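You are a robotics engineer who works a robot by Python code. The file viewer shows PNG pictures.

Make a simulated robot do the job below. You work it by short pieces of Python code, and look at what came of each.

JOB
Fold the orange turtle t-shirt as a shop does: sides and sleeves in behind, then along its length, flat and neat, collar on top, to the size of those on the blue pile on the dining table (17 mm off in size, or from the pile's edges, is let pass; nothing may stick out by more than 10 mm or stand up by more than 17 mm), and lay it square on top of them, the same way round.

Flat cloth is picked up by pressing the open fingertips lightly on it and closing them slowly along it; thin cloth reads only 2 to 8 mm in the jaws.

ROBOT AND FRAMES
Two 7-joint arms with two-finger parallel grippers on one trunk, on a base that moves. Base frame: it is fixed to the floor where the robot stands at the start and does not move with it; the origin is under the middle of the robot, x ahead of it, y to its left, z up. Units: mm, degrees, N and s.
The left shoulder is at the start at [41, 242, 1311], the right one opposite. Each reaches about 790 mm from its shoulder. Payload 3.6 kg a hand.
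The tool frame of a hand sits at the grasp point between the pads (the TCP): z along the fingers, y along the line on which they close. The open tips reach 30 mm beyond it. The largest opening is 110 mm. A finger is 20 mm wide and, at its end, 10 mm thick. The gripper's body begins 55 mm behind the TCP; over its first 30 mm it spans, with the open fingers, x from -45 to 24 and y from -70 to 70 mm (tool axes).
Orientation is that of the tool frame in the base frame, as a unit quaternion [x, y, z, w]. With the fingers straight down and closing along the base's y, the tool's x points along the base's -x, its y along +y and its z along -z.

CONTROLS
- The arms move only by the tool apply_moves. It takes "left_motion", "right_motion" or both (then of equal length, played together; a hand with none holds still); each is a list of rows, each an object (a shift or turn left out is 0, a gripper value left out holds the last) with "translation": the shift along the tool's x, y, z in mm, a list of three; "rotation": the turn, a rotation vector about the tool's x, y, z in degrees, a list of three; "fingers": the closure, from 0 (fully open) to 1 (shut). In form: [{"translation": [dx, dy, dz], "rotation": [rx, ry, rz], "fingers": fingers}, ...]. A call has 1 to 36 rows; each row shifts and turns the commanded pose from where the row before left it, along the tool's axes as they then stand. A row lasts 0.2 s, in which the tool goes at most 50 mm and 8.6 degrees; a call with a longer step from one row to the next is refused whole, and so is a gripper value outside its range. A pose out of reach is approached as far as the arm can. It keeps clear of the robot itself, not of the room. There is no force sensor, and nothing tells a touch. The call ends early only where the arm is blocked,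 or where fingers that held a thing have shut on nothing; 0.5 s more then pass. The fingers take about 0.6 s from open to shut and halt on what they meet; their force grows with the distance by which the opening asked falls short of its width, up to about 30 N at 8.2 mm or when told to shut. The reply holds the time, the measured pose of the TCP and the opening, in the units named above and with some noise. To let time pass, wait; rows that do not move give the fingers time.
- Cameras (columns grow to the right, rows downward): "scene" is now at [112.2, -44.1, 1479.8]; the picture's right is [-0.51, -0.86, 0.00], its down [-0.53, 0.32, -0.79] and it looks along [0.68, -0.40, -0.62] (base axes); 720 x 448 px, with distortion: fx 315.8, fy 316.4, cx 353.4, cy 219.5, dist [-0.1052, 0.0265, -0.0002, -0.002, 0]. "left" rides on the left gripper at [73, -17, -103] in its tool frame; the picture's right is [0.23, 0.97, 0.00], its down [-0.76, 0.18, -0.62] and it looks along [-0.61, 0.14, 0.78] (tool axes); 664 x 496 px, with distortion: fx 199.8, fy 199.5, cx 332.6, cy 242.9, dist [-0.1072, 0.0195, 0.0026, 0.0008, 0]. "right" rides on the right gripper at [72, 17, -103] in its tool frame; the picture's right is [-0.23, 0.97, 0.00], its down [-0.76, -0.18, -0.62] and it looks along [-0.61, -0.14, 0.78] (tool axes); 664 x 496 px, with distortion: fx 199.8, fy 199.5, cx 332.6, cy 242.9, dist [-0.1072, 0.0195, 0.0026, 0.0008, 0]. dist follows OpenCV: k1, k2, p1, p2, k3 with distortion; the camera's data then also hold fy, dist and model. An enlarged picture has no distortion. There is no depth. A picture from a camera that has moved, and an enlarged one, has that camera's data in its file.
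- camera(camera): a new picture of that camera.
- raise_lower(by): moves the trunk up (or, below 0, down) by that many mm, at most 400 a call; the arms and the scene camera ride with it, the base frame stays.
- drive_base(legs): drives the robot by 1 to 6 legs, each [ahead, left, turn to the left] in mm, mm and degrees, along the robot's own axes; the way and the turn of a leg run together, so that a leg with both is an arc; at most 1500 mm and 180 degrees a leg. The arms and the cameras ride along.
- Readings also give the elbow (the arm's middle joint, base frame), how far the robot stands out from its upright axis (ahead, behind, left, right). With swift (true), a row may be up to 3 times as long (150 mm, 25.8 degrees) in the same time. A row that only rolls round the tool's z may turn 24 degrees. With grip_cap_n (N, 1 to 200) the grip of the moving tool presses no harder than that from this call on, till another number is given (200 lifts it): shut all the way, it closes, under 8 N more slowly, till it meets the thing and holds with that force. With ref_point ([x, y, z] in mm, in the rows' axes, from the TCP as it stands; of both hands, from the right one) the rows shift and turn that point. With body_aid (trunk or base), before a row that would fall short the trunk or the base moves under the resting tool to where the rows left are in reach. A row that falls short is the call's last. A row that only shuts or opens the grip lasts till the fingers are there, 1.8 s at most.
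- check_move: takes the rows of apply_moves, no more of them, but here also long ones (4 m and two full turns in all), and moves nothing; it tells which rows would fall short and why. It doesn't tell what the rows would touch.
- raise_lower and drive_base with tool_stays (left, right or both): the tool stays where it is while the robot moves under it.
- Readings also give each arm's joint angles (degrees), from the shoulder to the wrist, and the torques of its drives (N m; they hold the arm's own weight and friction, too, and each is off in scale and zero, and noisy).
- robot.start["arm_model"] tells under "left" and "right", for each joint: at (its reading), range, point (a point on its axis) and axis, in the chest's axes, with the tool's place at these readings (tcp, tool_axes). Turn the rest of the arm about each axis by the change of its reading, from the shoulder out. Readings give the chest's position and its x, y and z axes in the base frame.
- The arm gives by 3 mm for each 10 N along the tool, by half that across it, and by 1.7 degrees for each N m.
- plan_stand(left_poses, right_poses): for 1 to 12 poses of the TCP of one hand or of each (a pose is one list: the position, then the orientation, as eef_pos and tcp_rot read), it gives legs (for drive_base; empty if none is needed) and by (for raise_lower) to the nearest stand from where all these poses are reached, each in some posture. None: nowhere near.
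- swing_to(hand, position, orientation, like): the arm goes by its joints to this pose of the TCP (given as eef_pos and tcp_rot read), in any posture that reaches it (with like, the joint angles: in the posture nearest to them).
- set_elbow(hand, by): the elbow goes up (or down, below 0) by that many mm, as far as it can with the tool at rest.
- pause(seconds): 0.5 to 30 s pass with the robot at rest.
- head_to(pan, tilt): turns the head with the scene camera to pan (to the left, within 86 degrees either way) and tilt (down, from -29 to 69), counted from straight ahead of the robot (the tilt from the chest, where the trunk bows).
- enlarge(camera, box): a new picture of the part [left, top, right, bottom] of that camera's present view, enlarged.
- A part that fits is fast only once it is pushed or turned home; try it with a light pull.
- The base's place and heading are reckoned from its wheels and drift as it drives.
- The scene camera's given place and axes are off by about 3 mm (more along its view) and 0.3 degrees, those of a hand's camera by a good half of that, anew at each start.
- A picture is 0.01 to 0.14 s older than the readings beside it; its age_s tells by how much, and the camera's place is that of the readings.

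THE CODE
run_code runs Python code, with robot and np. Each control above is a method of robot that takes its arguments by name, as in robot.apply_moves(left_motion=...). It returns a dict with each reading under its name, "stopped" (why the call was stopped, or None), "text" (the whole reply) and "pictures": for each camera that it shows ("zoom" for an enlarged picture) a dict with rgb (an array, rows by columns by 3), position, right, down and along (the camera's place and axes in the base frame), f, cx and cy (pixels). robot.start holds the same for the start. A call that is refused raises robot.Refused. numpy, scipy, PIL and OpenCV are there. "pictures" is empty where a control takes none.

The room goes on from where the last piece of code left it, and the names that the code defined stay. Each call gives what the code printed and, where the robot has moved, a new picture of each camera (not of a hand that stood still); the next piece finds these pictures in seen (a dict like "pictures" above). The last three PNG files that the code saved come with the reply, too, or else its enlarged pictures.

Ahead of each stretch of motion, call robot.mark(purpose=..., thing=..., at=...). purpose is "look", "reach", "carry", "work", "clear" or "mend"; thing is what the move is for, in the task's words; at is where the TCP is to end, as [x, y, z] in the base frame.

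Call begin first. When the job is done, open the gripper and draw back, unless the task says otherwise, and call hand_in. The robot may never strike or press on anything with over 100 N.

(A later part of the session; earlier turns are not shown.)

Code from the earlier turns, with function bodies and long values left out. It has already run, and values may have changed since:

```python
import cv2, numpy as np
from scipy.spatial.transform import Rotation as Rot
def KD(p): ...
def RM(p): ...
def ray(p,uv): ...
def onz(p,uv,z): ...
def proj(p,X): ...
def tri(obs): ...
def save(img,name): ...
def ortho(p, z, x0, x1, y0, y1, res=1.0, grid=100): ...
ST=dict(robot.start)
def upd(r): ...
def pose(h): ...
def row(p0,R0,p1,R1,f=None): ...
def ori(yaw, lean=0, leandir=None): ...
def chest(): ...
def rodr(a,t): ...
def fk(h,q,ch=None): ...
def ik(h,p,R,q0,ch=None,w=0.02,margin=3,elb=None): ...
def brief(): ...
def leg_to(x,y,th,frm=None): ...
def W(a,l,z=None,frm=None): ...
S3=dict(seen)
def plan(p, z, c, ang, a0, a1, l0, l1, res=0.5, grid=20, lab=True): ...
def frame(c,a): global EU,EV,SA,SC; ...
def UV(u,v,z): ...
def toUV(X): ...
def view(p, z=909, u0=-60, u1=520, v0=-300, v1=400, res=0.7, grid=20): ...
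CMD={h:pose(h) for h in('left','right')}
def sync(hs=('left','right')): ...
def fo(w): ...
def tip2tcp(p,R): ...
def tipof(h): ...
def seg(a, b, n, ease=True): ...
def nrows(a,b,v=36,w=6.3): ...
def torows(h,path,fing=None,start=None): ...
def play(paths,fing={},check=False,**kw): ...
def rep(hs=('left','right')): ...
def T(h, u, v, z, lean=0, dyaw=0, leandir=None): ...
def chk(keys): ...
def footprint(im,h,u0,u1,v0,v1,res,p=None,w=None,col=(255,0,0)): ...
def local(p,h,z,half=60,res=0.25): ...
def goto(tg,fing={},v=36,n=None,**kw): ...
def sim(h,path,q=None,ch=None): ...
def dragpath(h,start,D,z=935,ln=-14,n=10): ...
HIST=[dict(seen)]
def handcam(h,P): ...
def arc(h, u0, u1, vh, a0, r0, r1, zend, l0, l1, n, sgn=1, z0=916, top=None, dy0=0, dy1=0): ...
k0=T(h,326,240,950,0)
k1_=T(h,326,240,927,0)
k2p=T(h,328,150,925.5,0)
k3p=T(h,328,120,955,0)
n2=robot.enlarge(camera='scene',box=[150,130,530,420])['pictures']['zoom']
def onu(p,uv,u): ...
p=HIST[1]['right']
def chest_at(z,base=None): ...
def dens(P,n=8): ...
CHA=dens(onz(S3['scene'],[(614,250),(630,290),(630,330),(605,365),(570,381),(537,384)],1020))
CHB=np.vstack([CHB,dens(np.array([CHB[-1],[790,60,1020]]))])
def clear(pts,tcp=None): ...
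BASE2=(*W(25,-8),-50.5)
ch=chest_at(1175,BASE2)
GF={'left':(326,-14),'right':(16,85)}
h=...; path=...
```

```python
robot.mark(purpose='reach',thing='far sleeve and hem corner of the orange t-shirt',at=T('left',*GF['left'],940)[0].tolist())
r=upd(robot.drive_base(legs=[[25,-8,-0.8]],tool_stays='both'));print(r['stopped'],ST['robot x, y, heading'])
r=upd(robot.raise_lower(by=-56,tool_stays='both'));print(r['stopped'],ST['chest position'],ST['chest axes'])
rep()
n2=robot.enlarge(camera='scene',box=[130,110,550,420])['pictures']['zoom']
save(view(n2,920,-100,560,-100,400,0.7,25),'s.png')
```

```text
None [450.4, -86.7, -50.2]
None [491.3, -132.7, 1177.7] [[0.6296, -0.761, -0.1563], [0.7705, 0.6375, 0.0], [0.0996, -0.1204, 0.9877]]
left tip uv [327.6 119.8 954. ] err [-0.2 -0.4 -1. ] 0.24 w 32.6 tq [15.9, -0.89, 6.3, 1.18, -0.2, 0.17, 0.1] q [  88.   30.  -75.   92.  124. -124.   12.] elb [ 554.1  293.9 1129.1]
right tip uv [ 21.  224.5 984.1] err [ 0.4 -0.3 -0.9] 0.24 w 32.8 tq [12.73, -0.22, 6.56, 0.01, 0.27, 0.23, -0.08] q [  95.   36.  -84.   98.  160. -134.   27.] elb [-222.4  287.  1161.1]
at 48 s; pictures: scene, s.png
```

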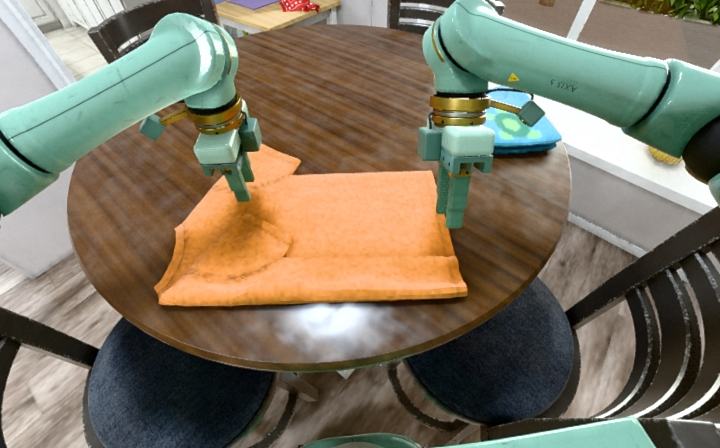

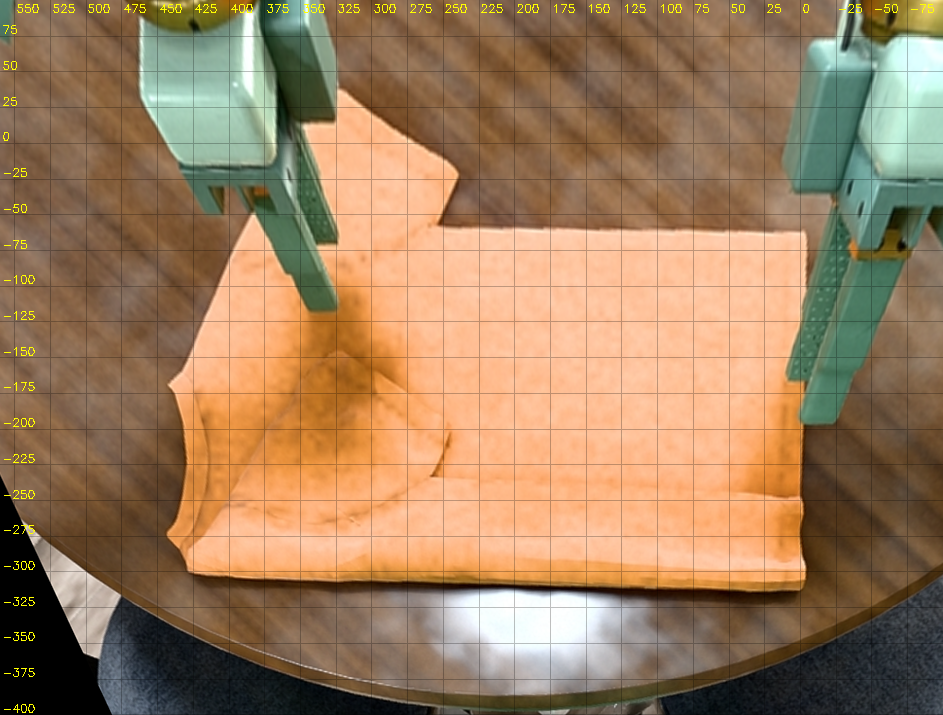

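```python
GF={'left':(326,-12),'right':(18,84)}
tg={h:T(h,*GF[h],932) for h in GF}
print(chk({h:[tg[h],T(h,*GF[h],914)] for h in GF}))
r=goto(tg,{h:fo(29) for h in GF},n=6);rep()
zl=robot.enlarge(camera='left',box=[230,120,450,290])['pictures']['zoom']
zr=robot.enlarge(camera='right',box=[220,120,440,290])['pictures']['zoom']
save(np.hstack([local(zl,'left',918),local(zr,'right',917)]),'a.png')
```

```text
every row is in reach
left tip uv [325.5 -12.2 931.2] err [-0.2 -0.5 -0.8] 0.24 w 28.6 tq [19.74, -1.54, 3.24, 2.49, -0.09, 0.07, 0.11] q [  90.    5.  -67.   35.  107. -117.  -26.] elb [ 424.3  260.  1137.9]
right tip uv [ 18.3  83.6 931. ] err [ 0.6 -0.  -1. ] 0.24 w 28.6 tq [14.72, 0.87, 6.03, 1.4, -0.01, -0.01, 0.0] q [  82.   29.  -68.   85.  119. -128.    8.] elb [-189.6  278.8 1101. ]
at 51 s; pictures: scene, right, left, a.png
```

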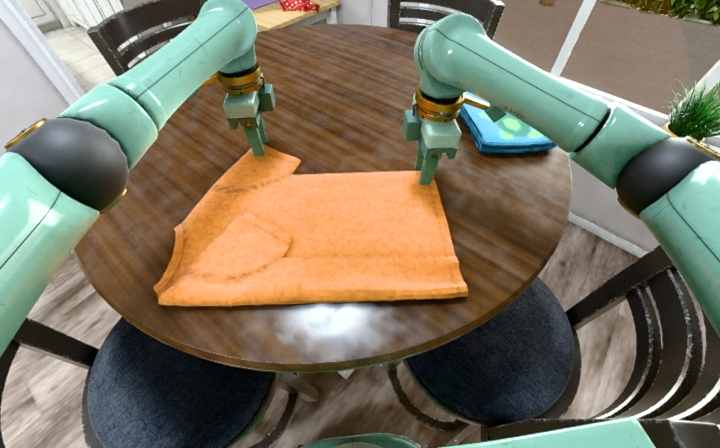

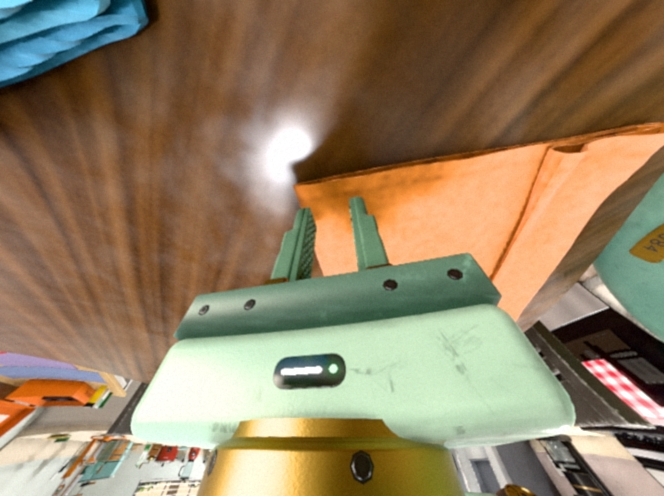

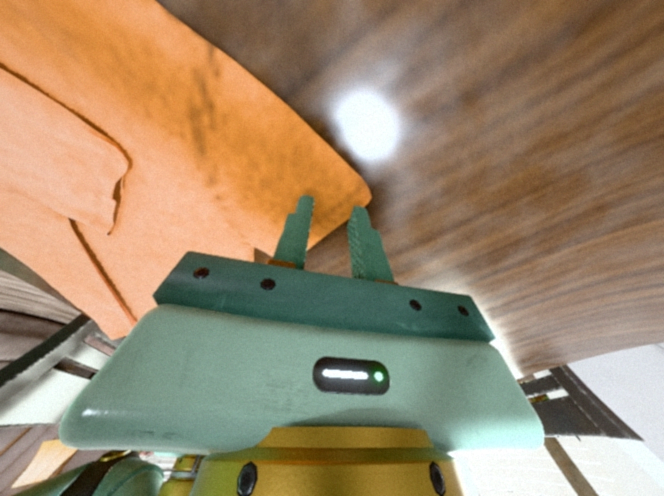

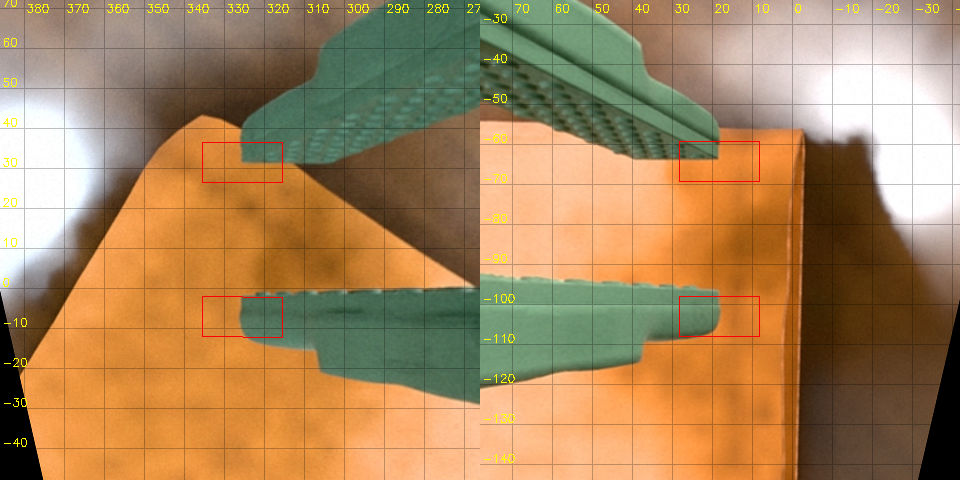

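```python
GF={'left':(331,-16),'right':(15,78)}
robot.mark(purpose='reach',thing='far sleeve and hem corner of the orange t-shirt',at=T('left',*GF['left'],915)[0].tolist())
paths={h:seg(CMD[h],T(h,*GF[h],922),2)+seg(T(h,*GF[h],922),T(h,*GF[h],915.3),2) for h in GF}
r=play(paths);rep()
```

```text
left tip uv [330.8 -15.5 917.8] err [-0.4  0.2  2.5] 0.24 w 28.4 tq [15.8, -1.91, 1.74, 1.28, -0.29, 0.21, 0.07] q [  90.    4.  -67.   30.  104. -114.  -30.] elb [ 417.1  260.7 1135. ]
right tip uv [ 15.8  78.4 916.7] err [0.4 0.8 1.4] 0.14 w 28.6 tq [12.24, 0.06, 4.55, 1.24, 0.27, -0.01, -0.09] q [  80.   28.  -67.   82.  116. -126.    5.] elb [-186.1  279.7 1091.9]
at 52 s; pictures: scene, right, left
```

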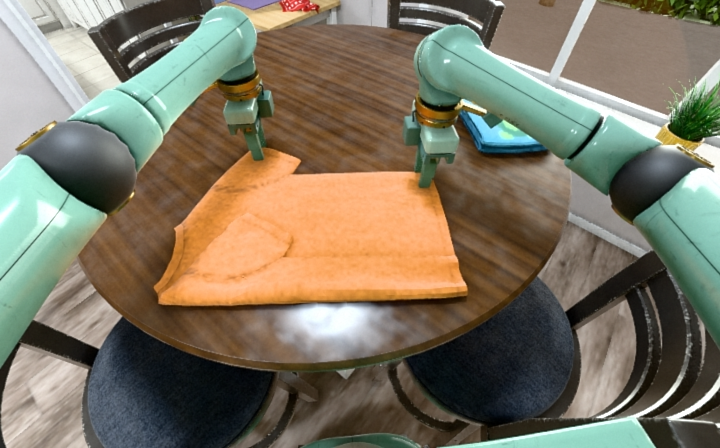

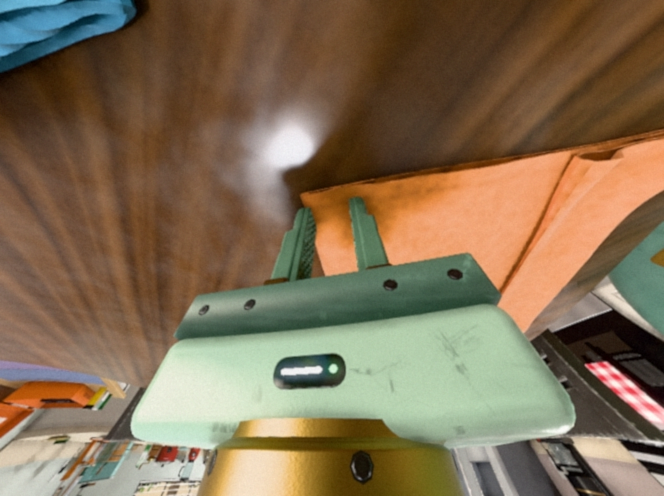

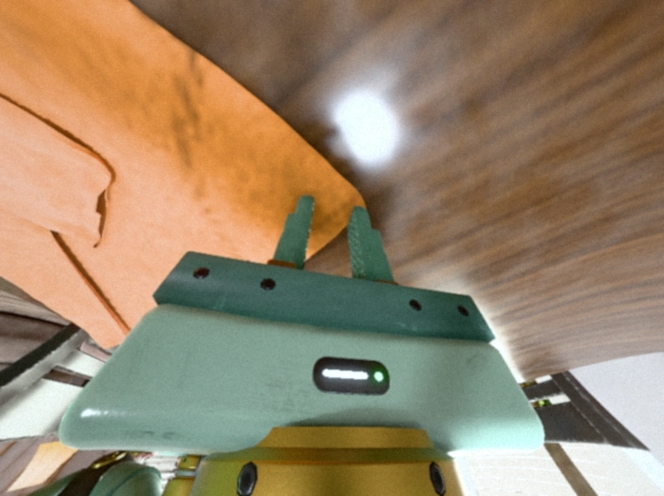

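```python
robot.mark(purpose='work',thing='pinch the far side of the orange t-shirt',at=T('left',331,-4,916)[0].tolist())
ws=[24.5,20.5,16.5,12.5,8.5,4,0,0]
zz={'left':916,'right':915}
paths={h:[T(h,GF[h][0],GF[h][1]+(28.5-max(w,4))/2,zz[h]) for w in ws] for h in GF}
r=play(paths,{h:[fo(w) for w in ws] for h in GF});rep()
zl=robot.enlarge(camera='left',box=[250,140,420,270])['pictures']['zoom']
zr=robot.enlarge(camera='right',box=[250,140,420,270])['pictures']['zoom']
save(np.hstack([zl['rgb'],zr['rgb']]),'a.png')
n2=robot.enlarge(camera='scene',box=[130,110,550,420])['pictures']['zoom']
save(view(n2,920,-100,560,-100,400,0.7,25),'s.png')
```

```text
left tip uv [330.5  -3.1 917.9] err [-0.6  0.3  1.9] 0.29 w 1.8 tq [16.2, -1.41, 2.43, 1.67, -0.1, -0.04, 0.17] q [  88.    9.  -67.   42.  106. -117.  -23.] elb [ 444.1  262.3 1124. ]
right tip uv [ 15.7  89.7 916.9] err [0.9 0.  1.9] 0.14 w 4.7 tq [11.84, 0.73, 4.44, 1.29, 0.13, -0.23, -0.04] q [  80.   30.  -68.   86.  117. -126.    7.] elb [-194.4  283.9 1091.9]
at 59 s; pictures: scene, right, left, a.png, s.png
```

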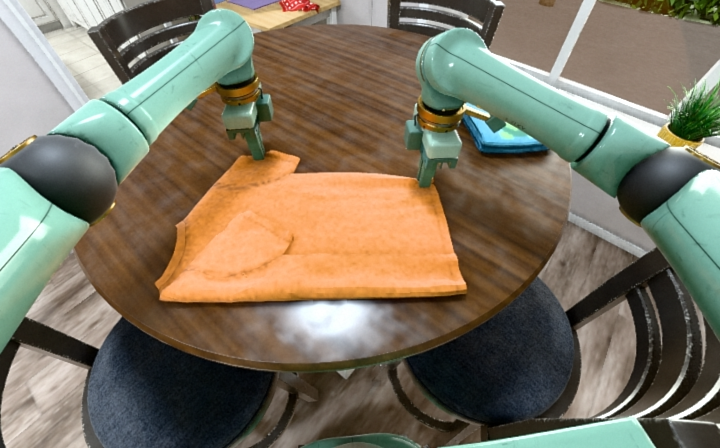

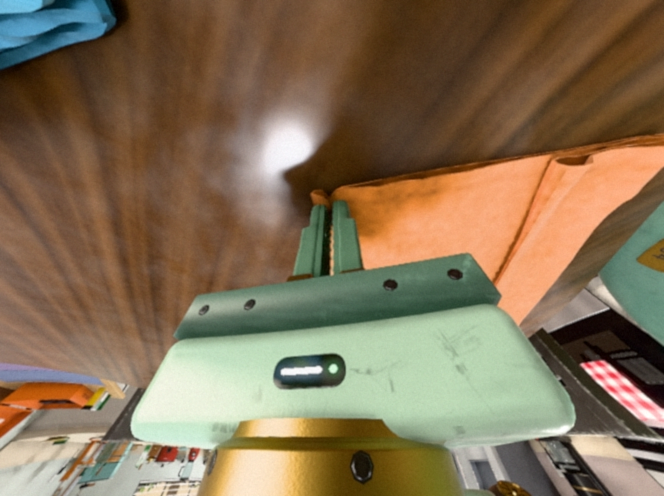

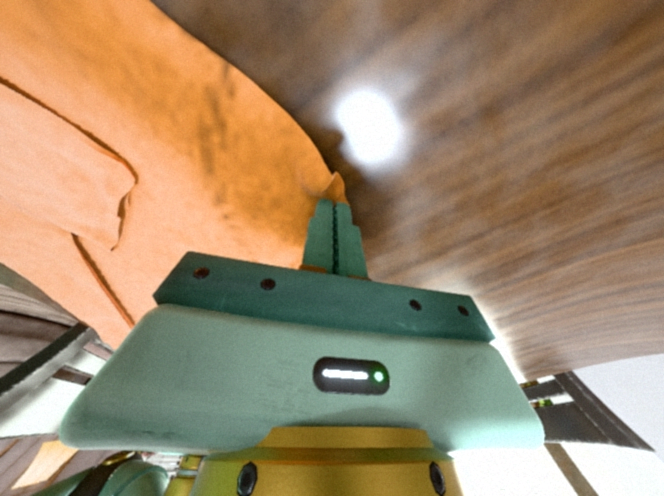

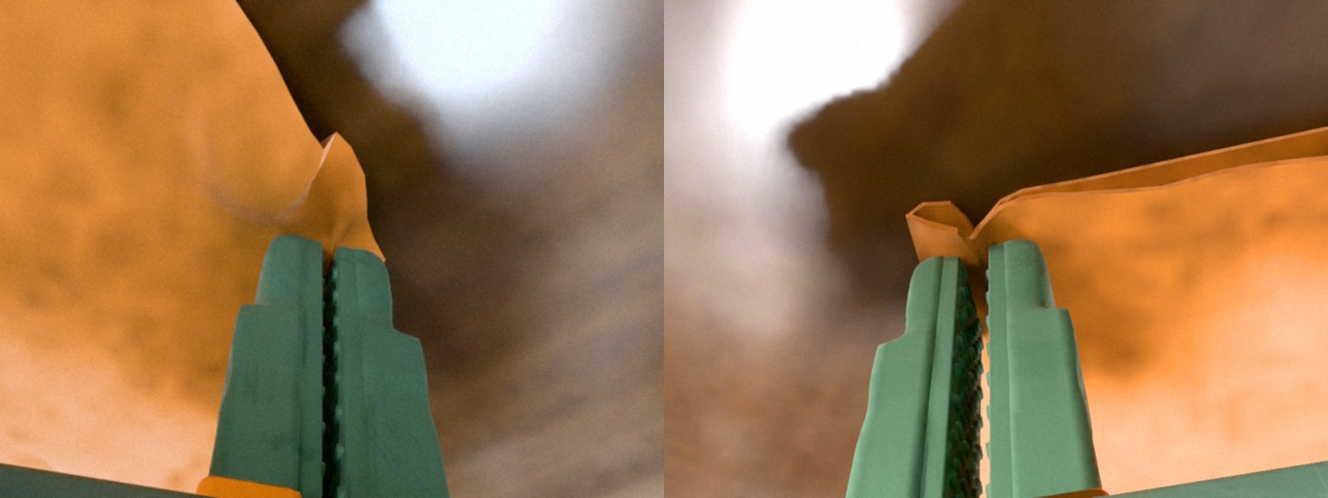

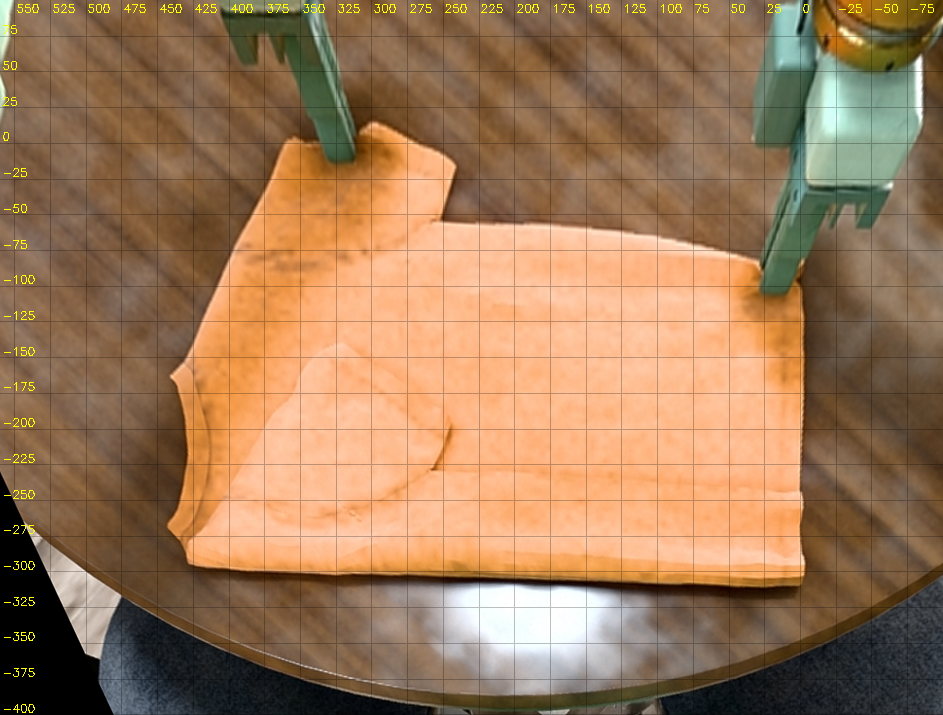

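```python
n=16
paths={'left':arc('left',331,337,126,1,129,96,938,0,30,n,sgn=-1,z0=917,top=0.97),'right':arc('right',15,16,136,1,46,24,931,0,35,n,sgn=-1,z0=917)}
print(play(paths,check=True))
for h in paths:
    o=sim(h,paths[h]);print(h,min(clear(x[2]) for x in o),o[-1][0].round())
robot.mark(purpose='work',thing='fold the far side and sleeve of the orange t-shirt in',at=paths['left'][-1][0].tolist())
r=play(paths);rep()
n2=robot.enlarge(camera='scene',box=[130,110,550,420])['pictures']['zoom']
save(view(n2,921,-100,560,0,400,0.7,25),'s.png')
```

```text
every row is in reach
left 144.29416864842005 [  80.   46.  -81.  141.   88. -120.   39.]
right 109.77901233598207 [  68.   45.  -70.  133.   78. -120.   29.]
left tip uv [337.7 221.1 937.6] err [ 1.1 -0.3 -0.4] 0.28 w 1.8 tq [11.06, -0.37, 4.58, 1.81, -0.7, -0.13, 0.07] q [  79.   46.  -80.  141.   89. -120.   39.] elb [ 624.2  350.7 1096.9]
right tip uv [ 16.  159.6 930.4] err [ 0.4 -0.4 -0.6] 0.33 w 4.3 tq [9.64, 1.26, 5.5, 1.24, -0.62, -0.25, -0.12] q [  68.   44.  -70.  133.   78. -120.   29.] elb [-262.5  341.1 1057.9]
at 63 s; pictures: scene, right, left, s.png
```

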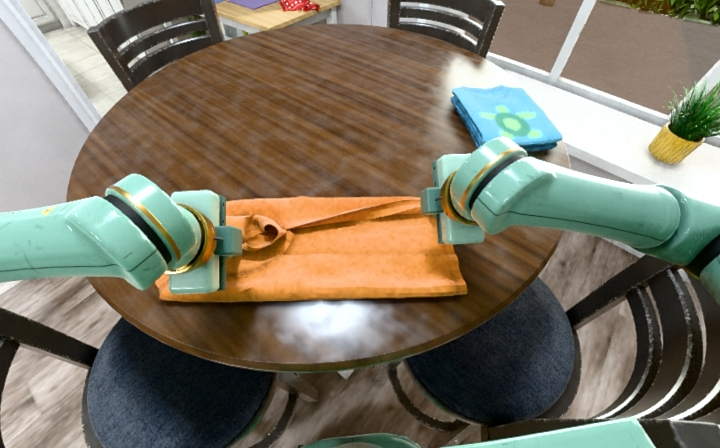

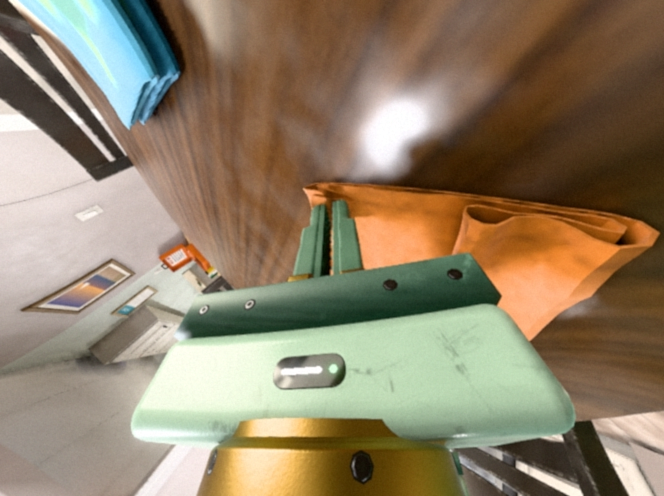

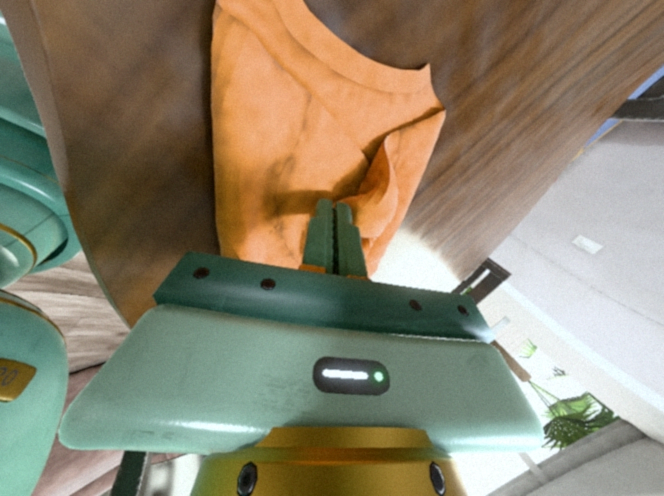

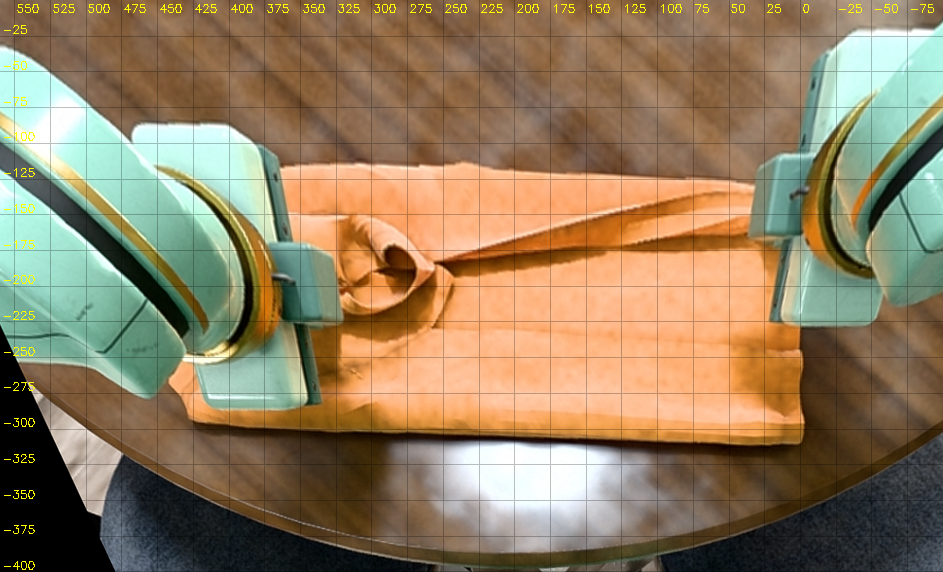

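```python
HIST.append(dict(seen))
c1=robot.enlarge(camera='scene',box=[215,185,335,275])['pictures']['zoom']
c2=robot.enlarge(camera='left',box=[280,40,470,280])['pictures']['zoom']
save(np.hstack([view(seen['left'],921,280,480,90,330,0.4,20),view(seen['right'],920,-40,100,90,330,0.4,20)]),'a.png')
save(c1['rgb'],'b.png');save(c2['rgb'],'c.png')
```

```text
at 63 s; pictures: a.png, b.png, c.png
```

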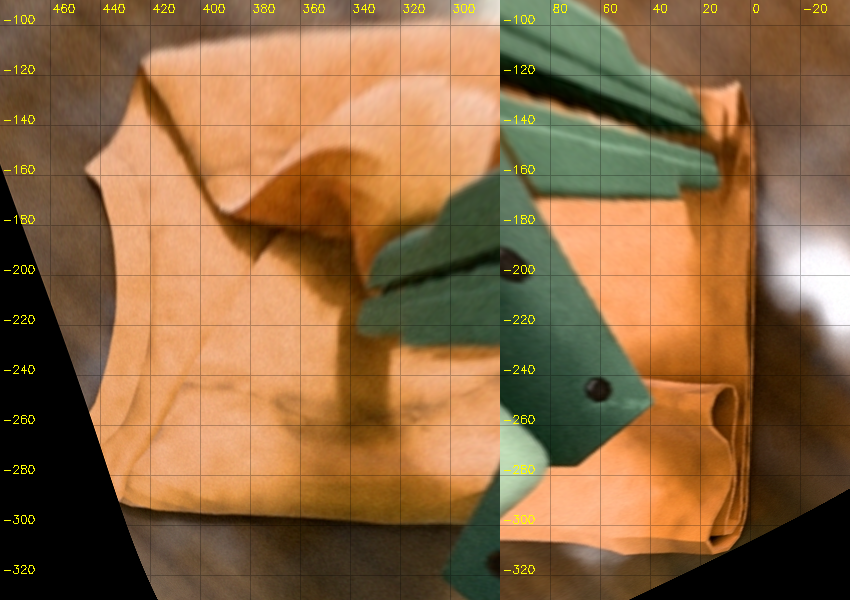

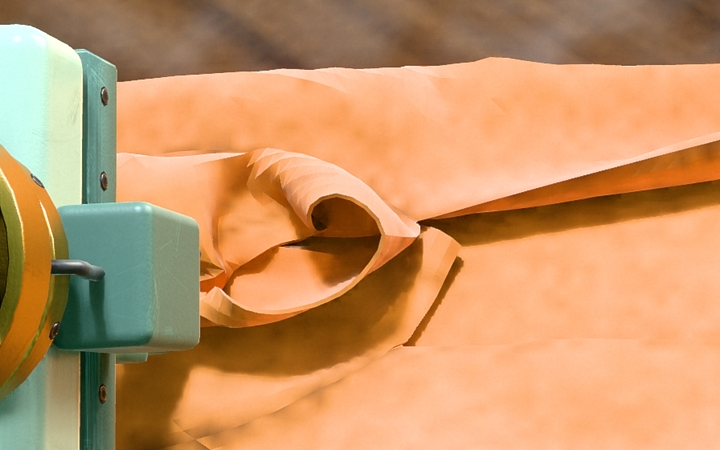

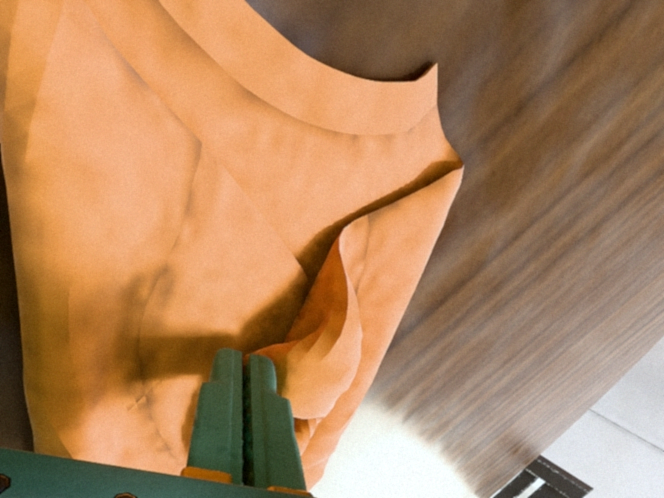

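```python
robot.mark(purpose='work',thing='fold the far side and sleeve of the orange t-shirt in',at=T('left',338,238,938,36)[0].tolist())
tg={'left':T('left',338,238,938,36),'right':T('right',16,163,931,35)}
print(chk({h:[tg[h]] for h in tg}))
r=goto(tg,n=3);rep()
n2=robot.enlarge(camera='scene',box=[130,110,550,420])['pictures']['zoom']
save(view(n2,921,-100,560,0,400,0.7,25),'s.png')
c2=robot.enlarge(camera='left',box=[280,40,470,280])['pictures']['zoom'];save(c2['rgb'],'c.png')
```

```text
left hand would fall short: row 1 (row 1: joint 4 at its end (1 is at the shoulder); short by 12.0 mm and 3.0 degrees; the last pose is in reach with the trunk moved by 50.0 mm; with body_aid the robot looks for a place from which the rows are in reach)
!! None ['left hand out of reach, approached as far as the arm can: row 2 (row 2: joint 4 at its end (1 is at the shoulder); short by 6.0 mm and 2.0 degrees)']
left tip uv [337.5 228.1 937.6] err [ 6.9 -9.2  0.7] 3.79 w 1.8 tq [10.09, 0.42, 4.41, 1.65, -0.68, -0.18, 0.09] q [  78.   46.  -81.  144.   86. -122.   41.] elb [ 626.1  353.2 1094.2]
right tip uv [ 15.4 161.5 930.5] err [ 0.6 -1.6 -0.5] 0.22 w 4.3 tq [9.69, 1.82, 5.29, 1.51, -0.57, -0.52, -0.02] q [  68.   45.  -70.  134.   78. -120.   29.] elb [-263.2  341.9 1058. ]
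at 64 s; pictures: scene, left, s.png, c.png
```

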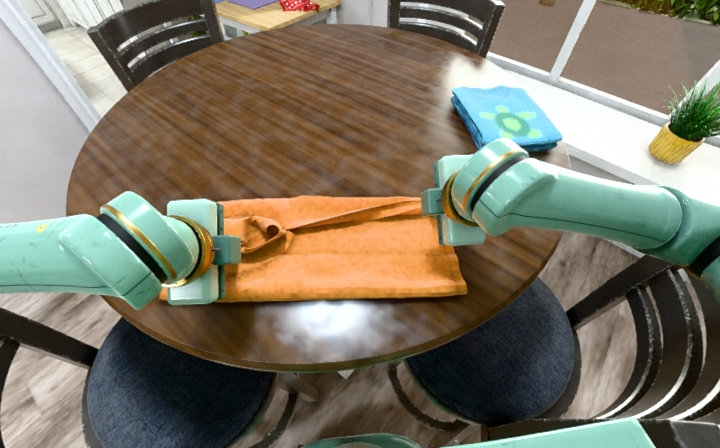

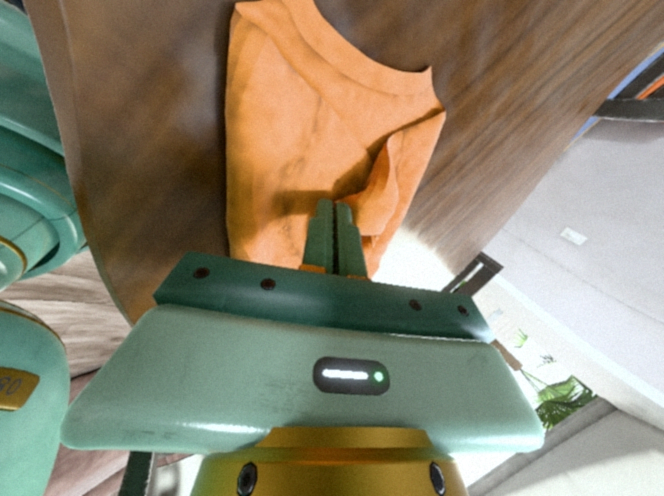

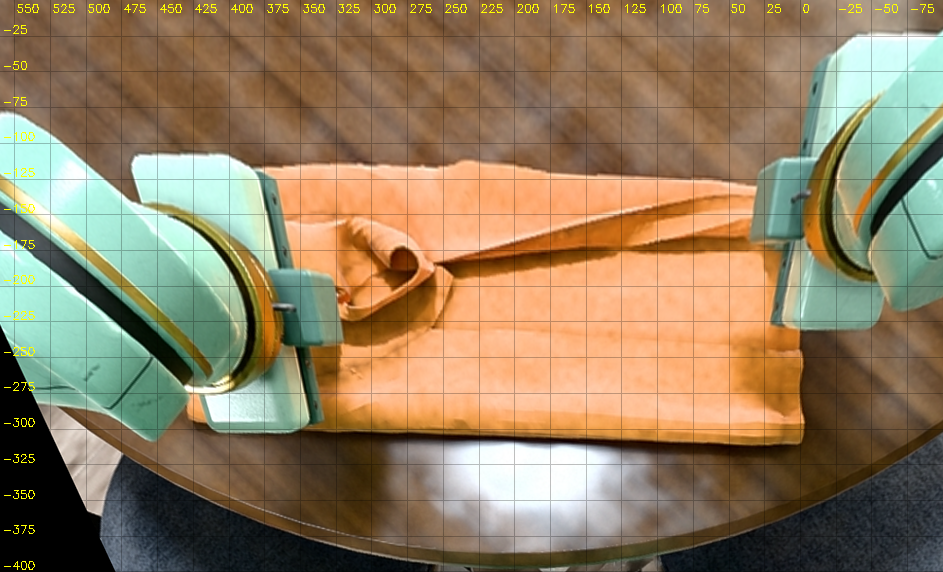

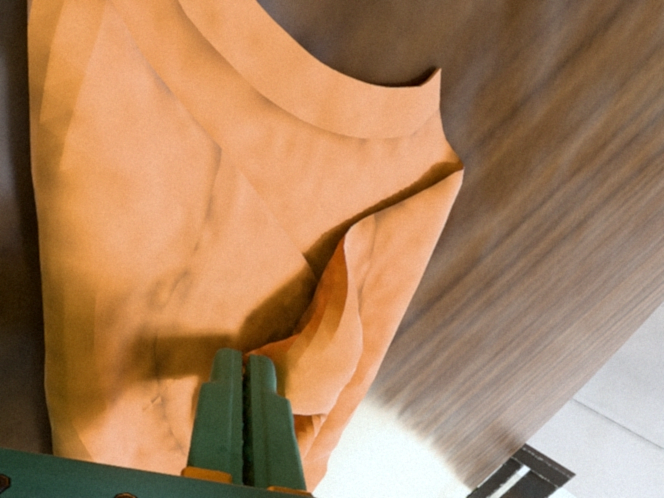

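```python
sync(['left'])
def safeplay(paths,fing={},**kw):
    t=play(paths,fing,check=True)
    if 'every row' not in t: raise RuntimeError(t)
    return play(paths,fing,**kw)
A={'left':T('left',338,238,939,15),'right':T('right',16,165,932,18)}
B={'left':T('left',338,250,934,0),'right':T('right',16,172,928,0)}
C={'left':T('left',338,305,932,0),'right':T('right',16,215,926,0)}
E={'left':T('left',338,315,965,0),'right':T('right',16,222,960,0)}
paths={h:seg(CMD[h],A[h],3,False)+seg(A[h],B[h],3,False)+seg(B[h],C[h],6,False)+seg(C[h],E[h],2,False) for h in A}
ws=[None,None,12,20,26,26]+[26]*8
robot.mark(purpose='work',thing='smooth the far side of the orange t-shirt down',at=E['left'][0].tolist())
r=safeplay(paths,{h:[1.0 if w is None else fo(w) for w in ws] for h in A});rep()
n2=robot.enlarge(camera='scene',box=[130,110,550,420])['pictures']['zoom']
save(view(n2,921,-100,560,0,400,0.7,25),'s.png')
```

```text
left tip uv [338.1 314.7 965.4] err [ 0.3 -0.2  0.4] 0.34 w 25.6 tq [11.31, -1.36, 4.59, -0.34, -0.01, 0.05, 0.1] q [  94.   46.  -81.  139.  131. -118.   41.] elb [ 625.2  338.8 1156.1]
right tip uv [ 15.9 220.3 959.6] err [ 1.1 -1.6 -0.4] 0.41 w 25.7 tq [11.65, 0.24, 5.78, 0.34, 0.06, -0.13, -0.02] q [  87.   43.  -74.  120.  131. -126.   32.] elb [-253.9  310.3 1129. ]
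at 68 s; pictures: scene, right, left, s.png
```

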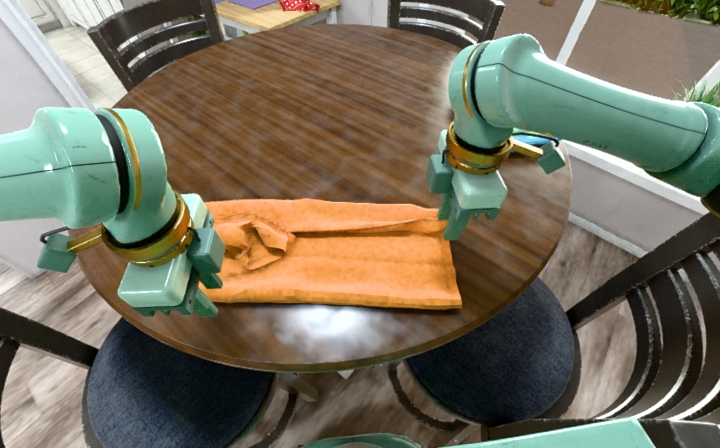

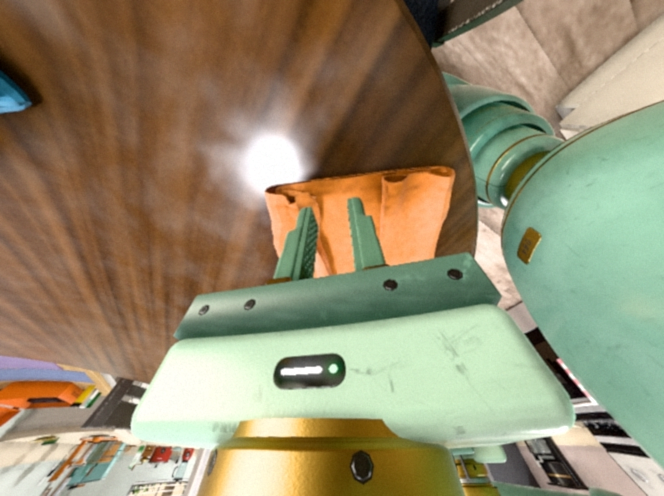

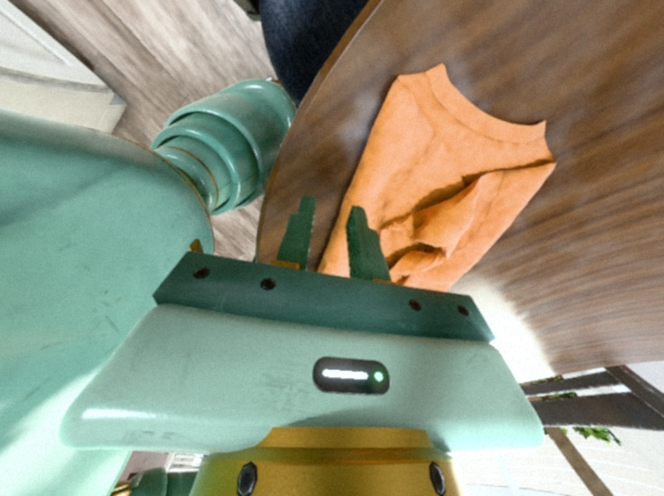

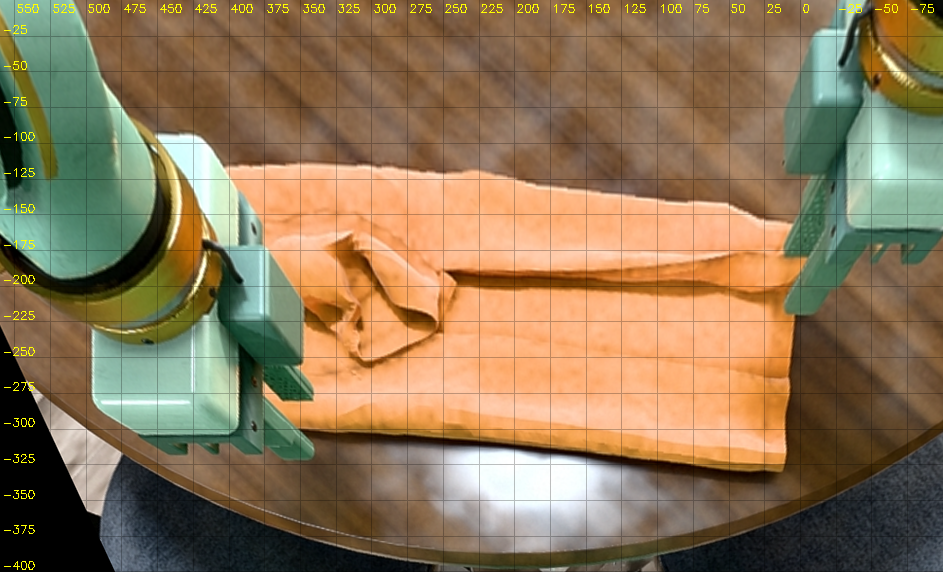

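```python
HIST.append(dict(seen))
c1=robot.enlarge(camera='scene',box=[205,190,325,280])['pictures']['zoom']
c2=robot.enlarge(camera='left',box=[360,150,520,300])['pictures']['zoom']
c3=robot.enlarge(camera='right',box=[255,160,375,250])['pictures']['zoom']
c4=robot.enlarge(camera='scene',box=[350,185,470,275])['pictures']['zoom']
save(np.hstack([c1['rgb'],c4['rgb']]),'a.png');save(c2['rgb'],'b.png');save(c3['rgb'],'c.png')
```

```text
at 68 s; pictures: a.png, b.png, c.png
```

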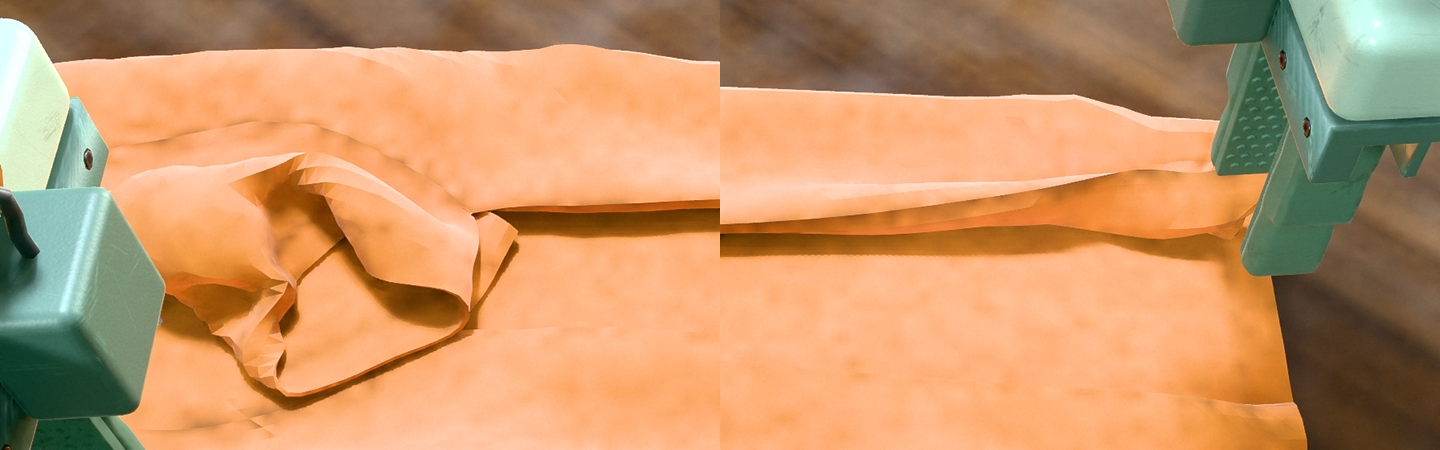

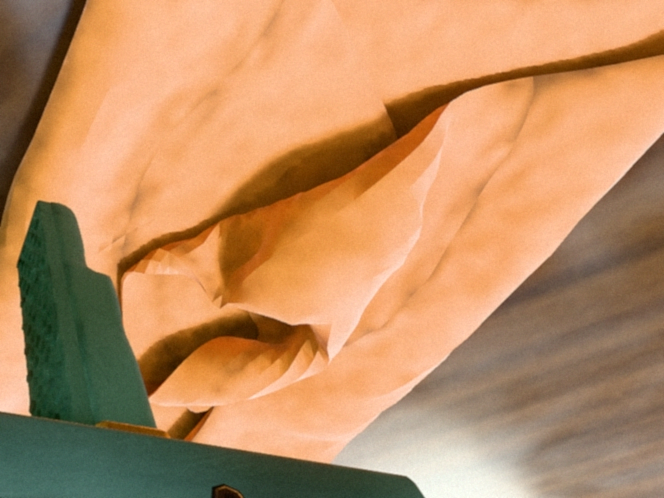

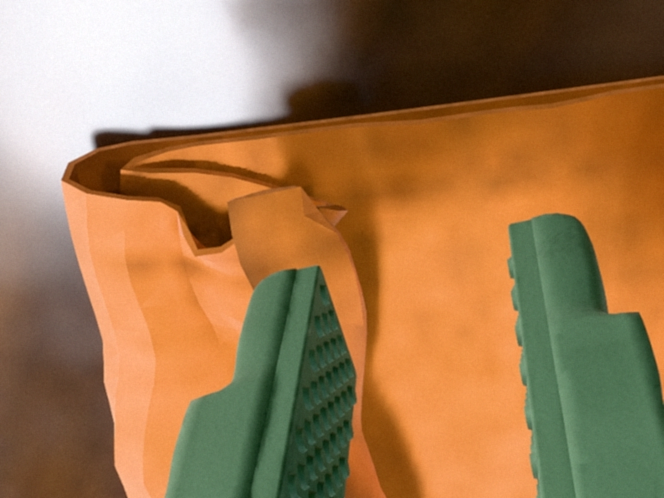

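```python
for a,b in (((300,155),(331,360)),((280,392),(120,270)),((288,285),(225,305)),((470,312),(150,400)),((365,272),(215,338))):
    X,e=tri([(c1,a),(c2,b)]);print(toUV(X),e)
for a,b in (((518,229),(190,440)),):
    X,e=tri([(c1,a),(c2,b)]);print(toUV(X),e)
c5=robot.enlarge(camera='right',box=[360,150,480,240])['pictures']['zoom']
save(np.hstack([view(c3,925,-20,70,140,260,0.2,10)]),'a.png')
```

```text
[[303.1 183.9 951.1]] [2.6, 2.6]
[[305.4 253.9 925.5]] [0.2, 0.2]
[[305.9 219.1 934. ]] [3.0, 3.0]
[[252.1 225.9 929.9]] [6.0, 6.0]
[[285.7 210.4 926.6]] [3.4, 3.4]
[[238.4 202.2 935.9]] [4.8, 4.8]
at 68 s; pictures: a.png
```

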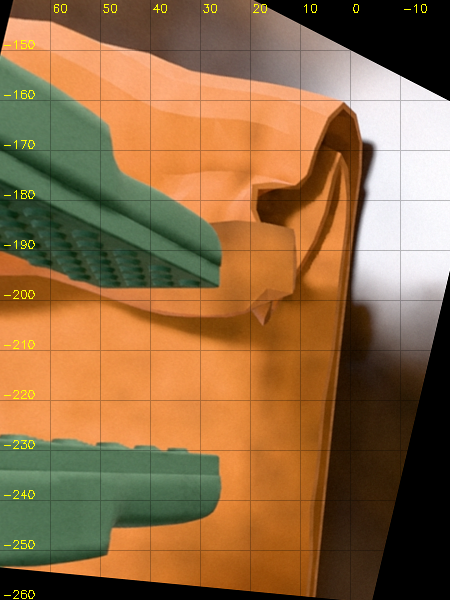

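```python
A={'left':T('left',305,150,968,0),'right':T('right',32,173,960,0)}
B={'left':T('left',305,150,931,0),'right':T('right',32,173,918.3,0)}
paths={h:seg(CMD[h],A[h],5)+seg(A[h],B[h],4) for h in A}
robot.mark(purpose='mend',thing='rumpled far sleeve and hem flap of the orange t-shirt',at=B['left'][0].tolist())
r=safeplay(paths,{'left':fo(12),'right':fo(3)});rep()
c3=robot.enlarge(camera='right',box=[265,150,405,255])['pictures']['zoom']
c2=robot.enlarge(camera='left',box=[220,130,400,265])['pictures']['zoom']
```

```text
left tip uv [305.2 150.3 930.8] err [-0.   0.3 -0.2] 0.36 w 11.5 tq [15.53, -0.9, 5.75, 1.17, -0.26, 0.19, 0.15] q [  86.   30.  -77.   99.  122. -122.   18.] elb [ 553.4  294.7 1116. ]
right tip uv [ 32.2 172.  918.9] err [ 0.8 -0.5  0.6] 0.33 w 3.2 tq [10.76, 0.46, 5.13, 1.3, 0.05, 0.17, -0.06] q [  80.   36.  -72.  108.  121. -126.   24.] elb [-224.   298.3 1092.9]
at 70 s; pictures: scene, right, left, 131_zoom.png, 132_zoom.png
```

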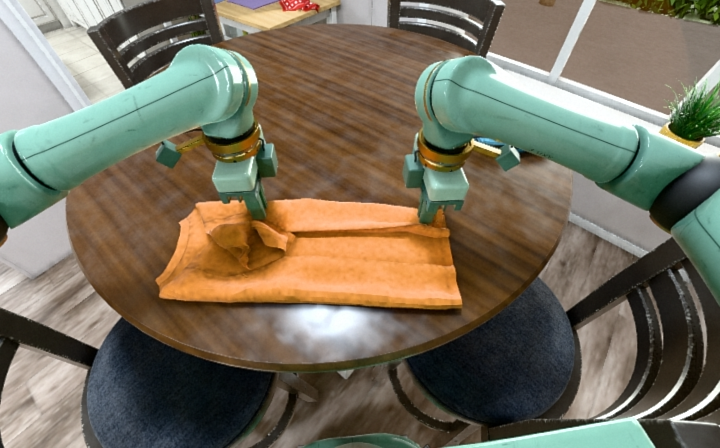

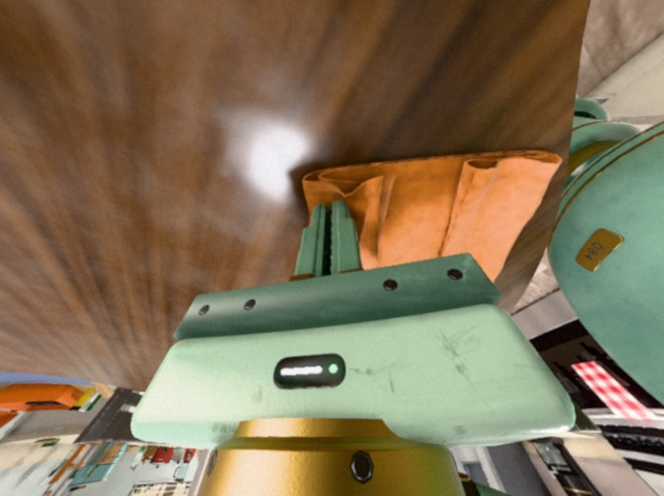

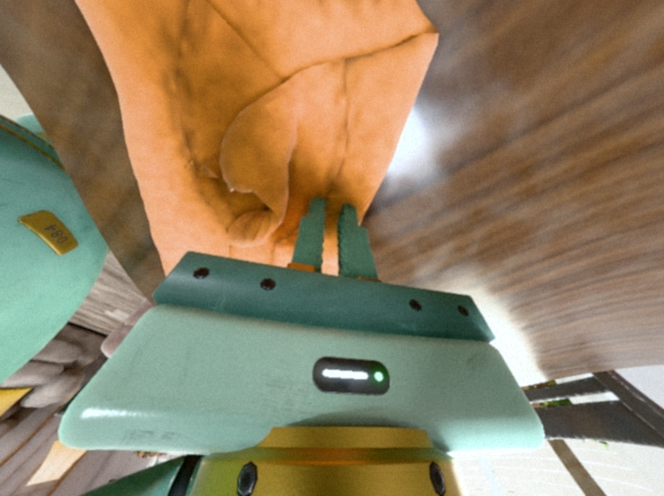

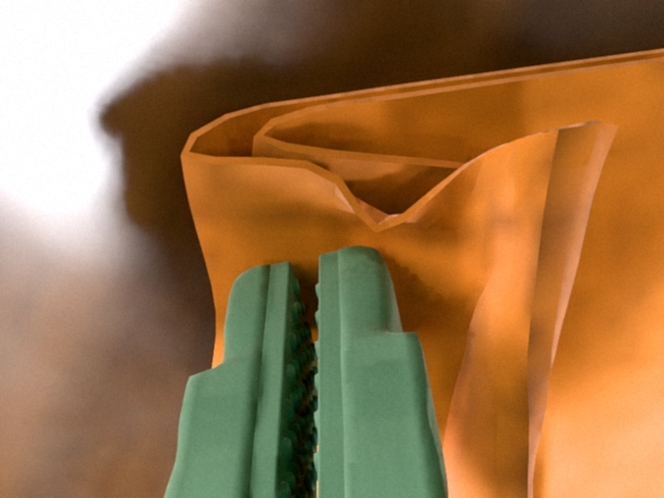

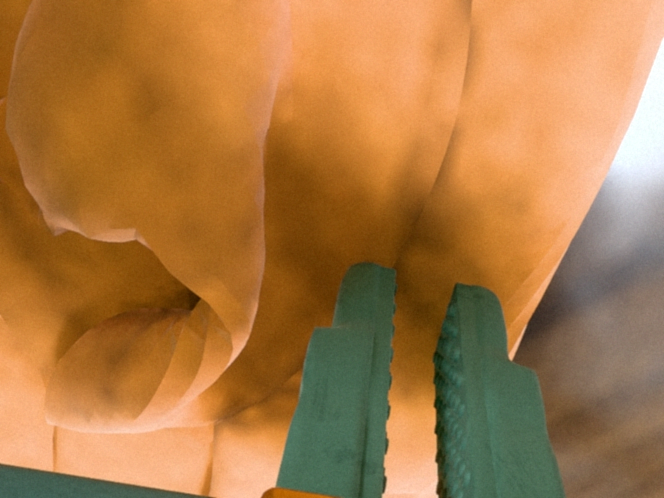

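```python
h='left'
a=T(h,308,268,930,0);b=T(h,315,285,965,0)
robot.mark(purpose='mend',thing='rumpled far sleeve of the orange t-shirt',at=b[0].tolist())
r=safeplay({h:seg(CMD[h],a,10,False)+seg(a,b,2,False)});rep()
n2=robot.enlarge(camera='scene',box=[130,110,550,420])['pictures']['zoom']
save(view(n2,923,-100,560,0,400,0.7,25),'s.png')
c2=robot.enlarge(camera='left',box=[300,110,520,300])['pictures']['zoom'];save(c2['rgb'],'b.png')
```

```text
left tip uv [315.1 285.3 965.5] err [-0.1  0.3  0.5] 0.36 w 11.5 tq [12.06, -1.52, 5.14, -0.11, -0.11, 0.06, 0.07] q [  94.   40.  -82.  131.  130. -119.   40.] elb [ 600.9  319.7 1153.8]
right tip uv [ 32.2 171.9 918.9] err [ 0.9 -0.5  0.6] 0.33 w 3.2 tq [10.99, 0.59, 5.01, 0.99, 0.16, 0.13, 0.0] q [  80.   36.  -72.  108.  121. -126.   24.] elb [-224.   298.3 1092.9]
at 73 s; pictures: scene, left, s.png, b.png
```

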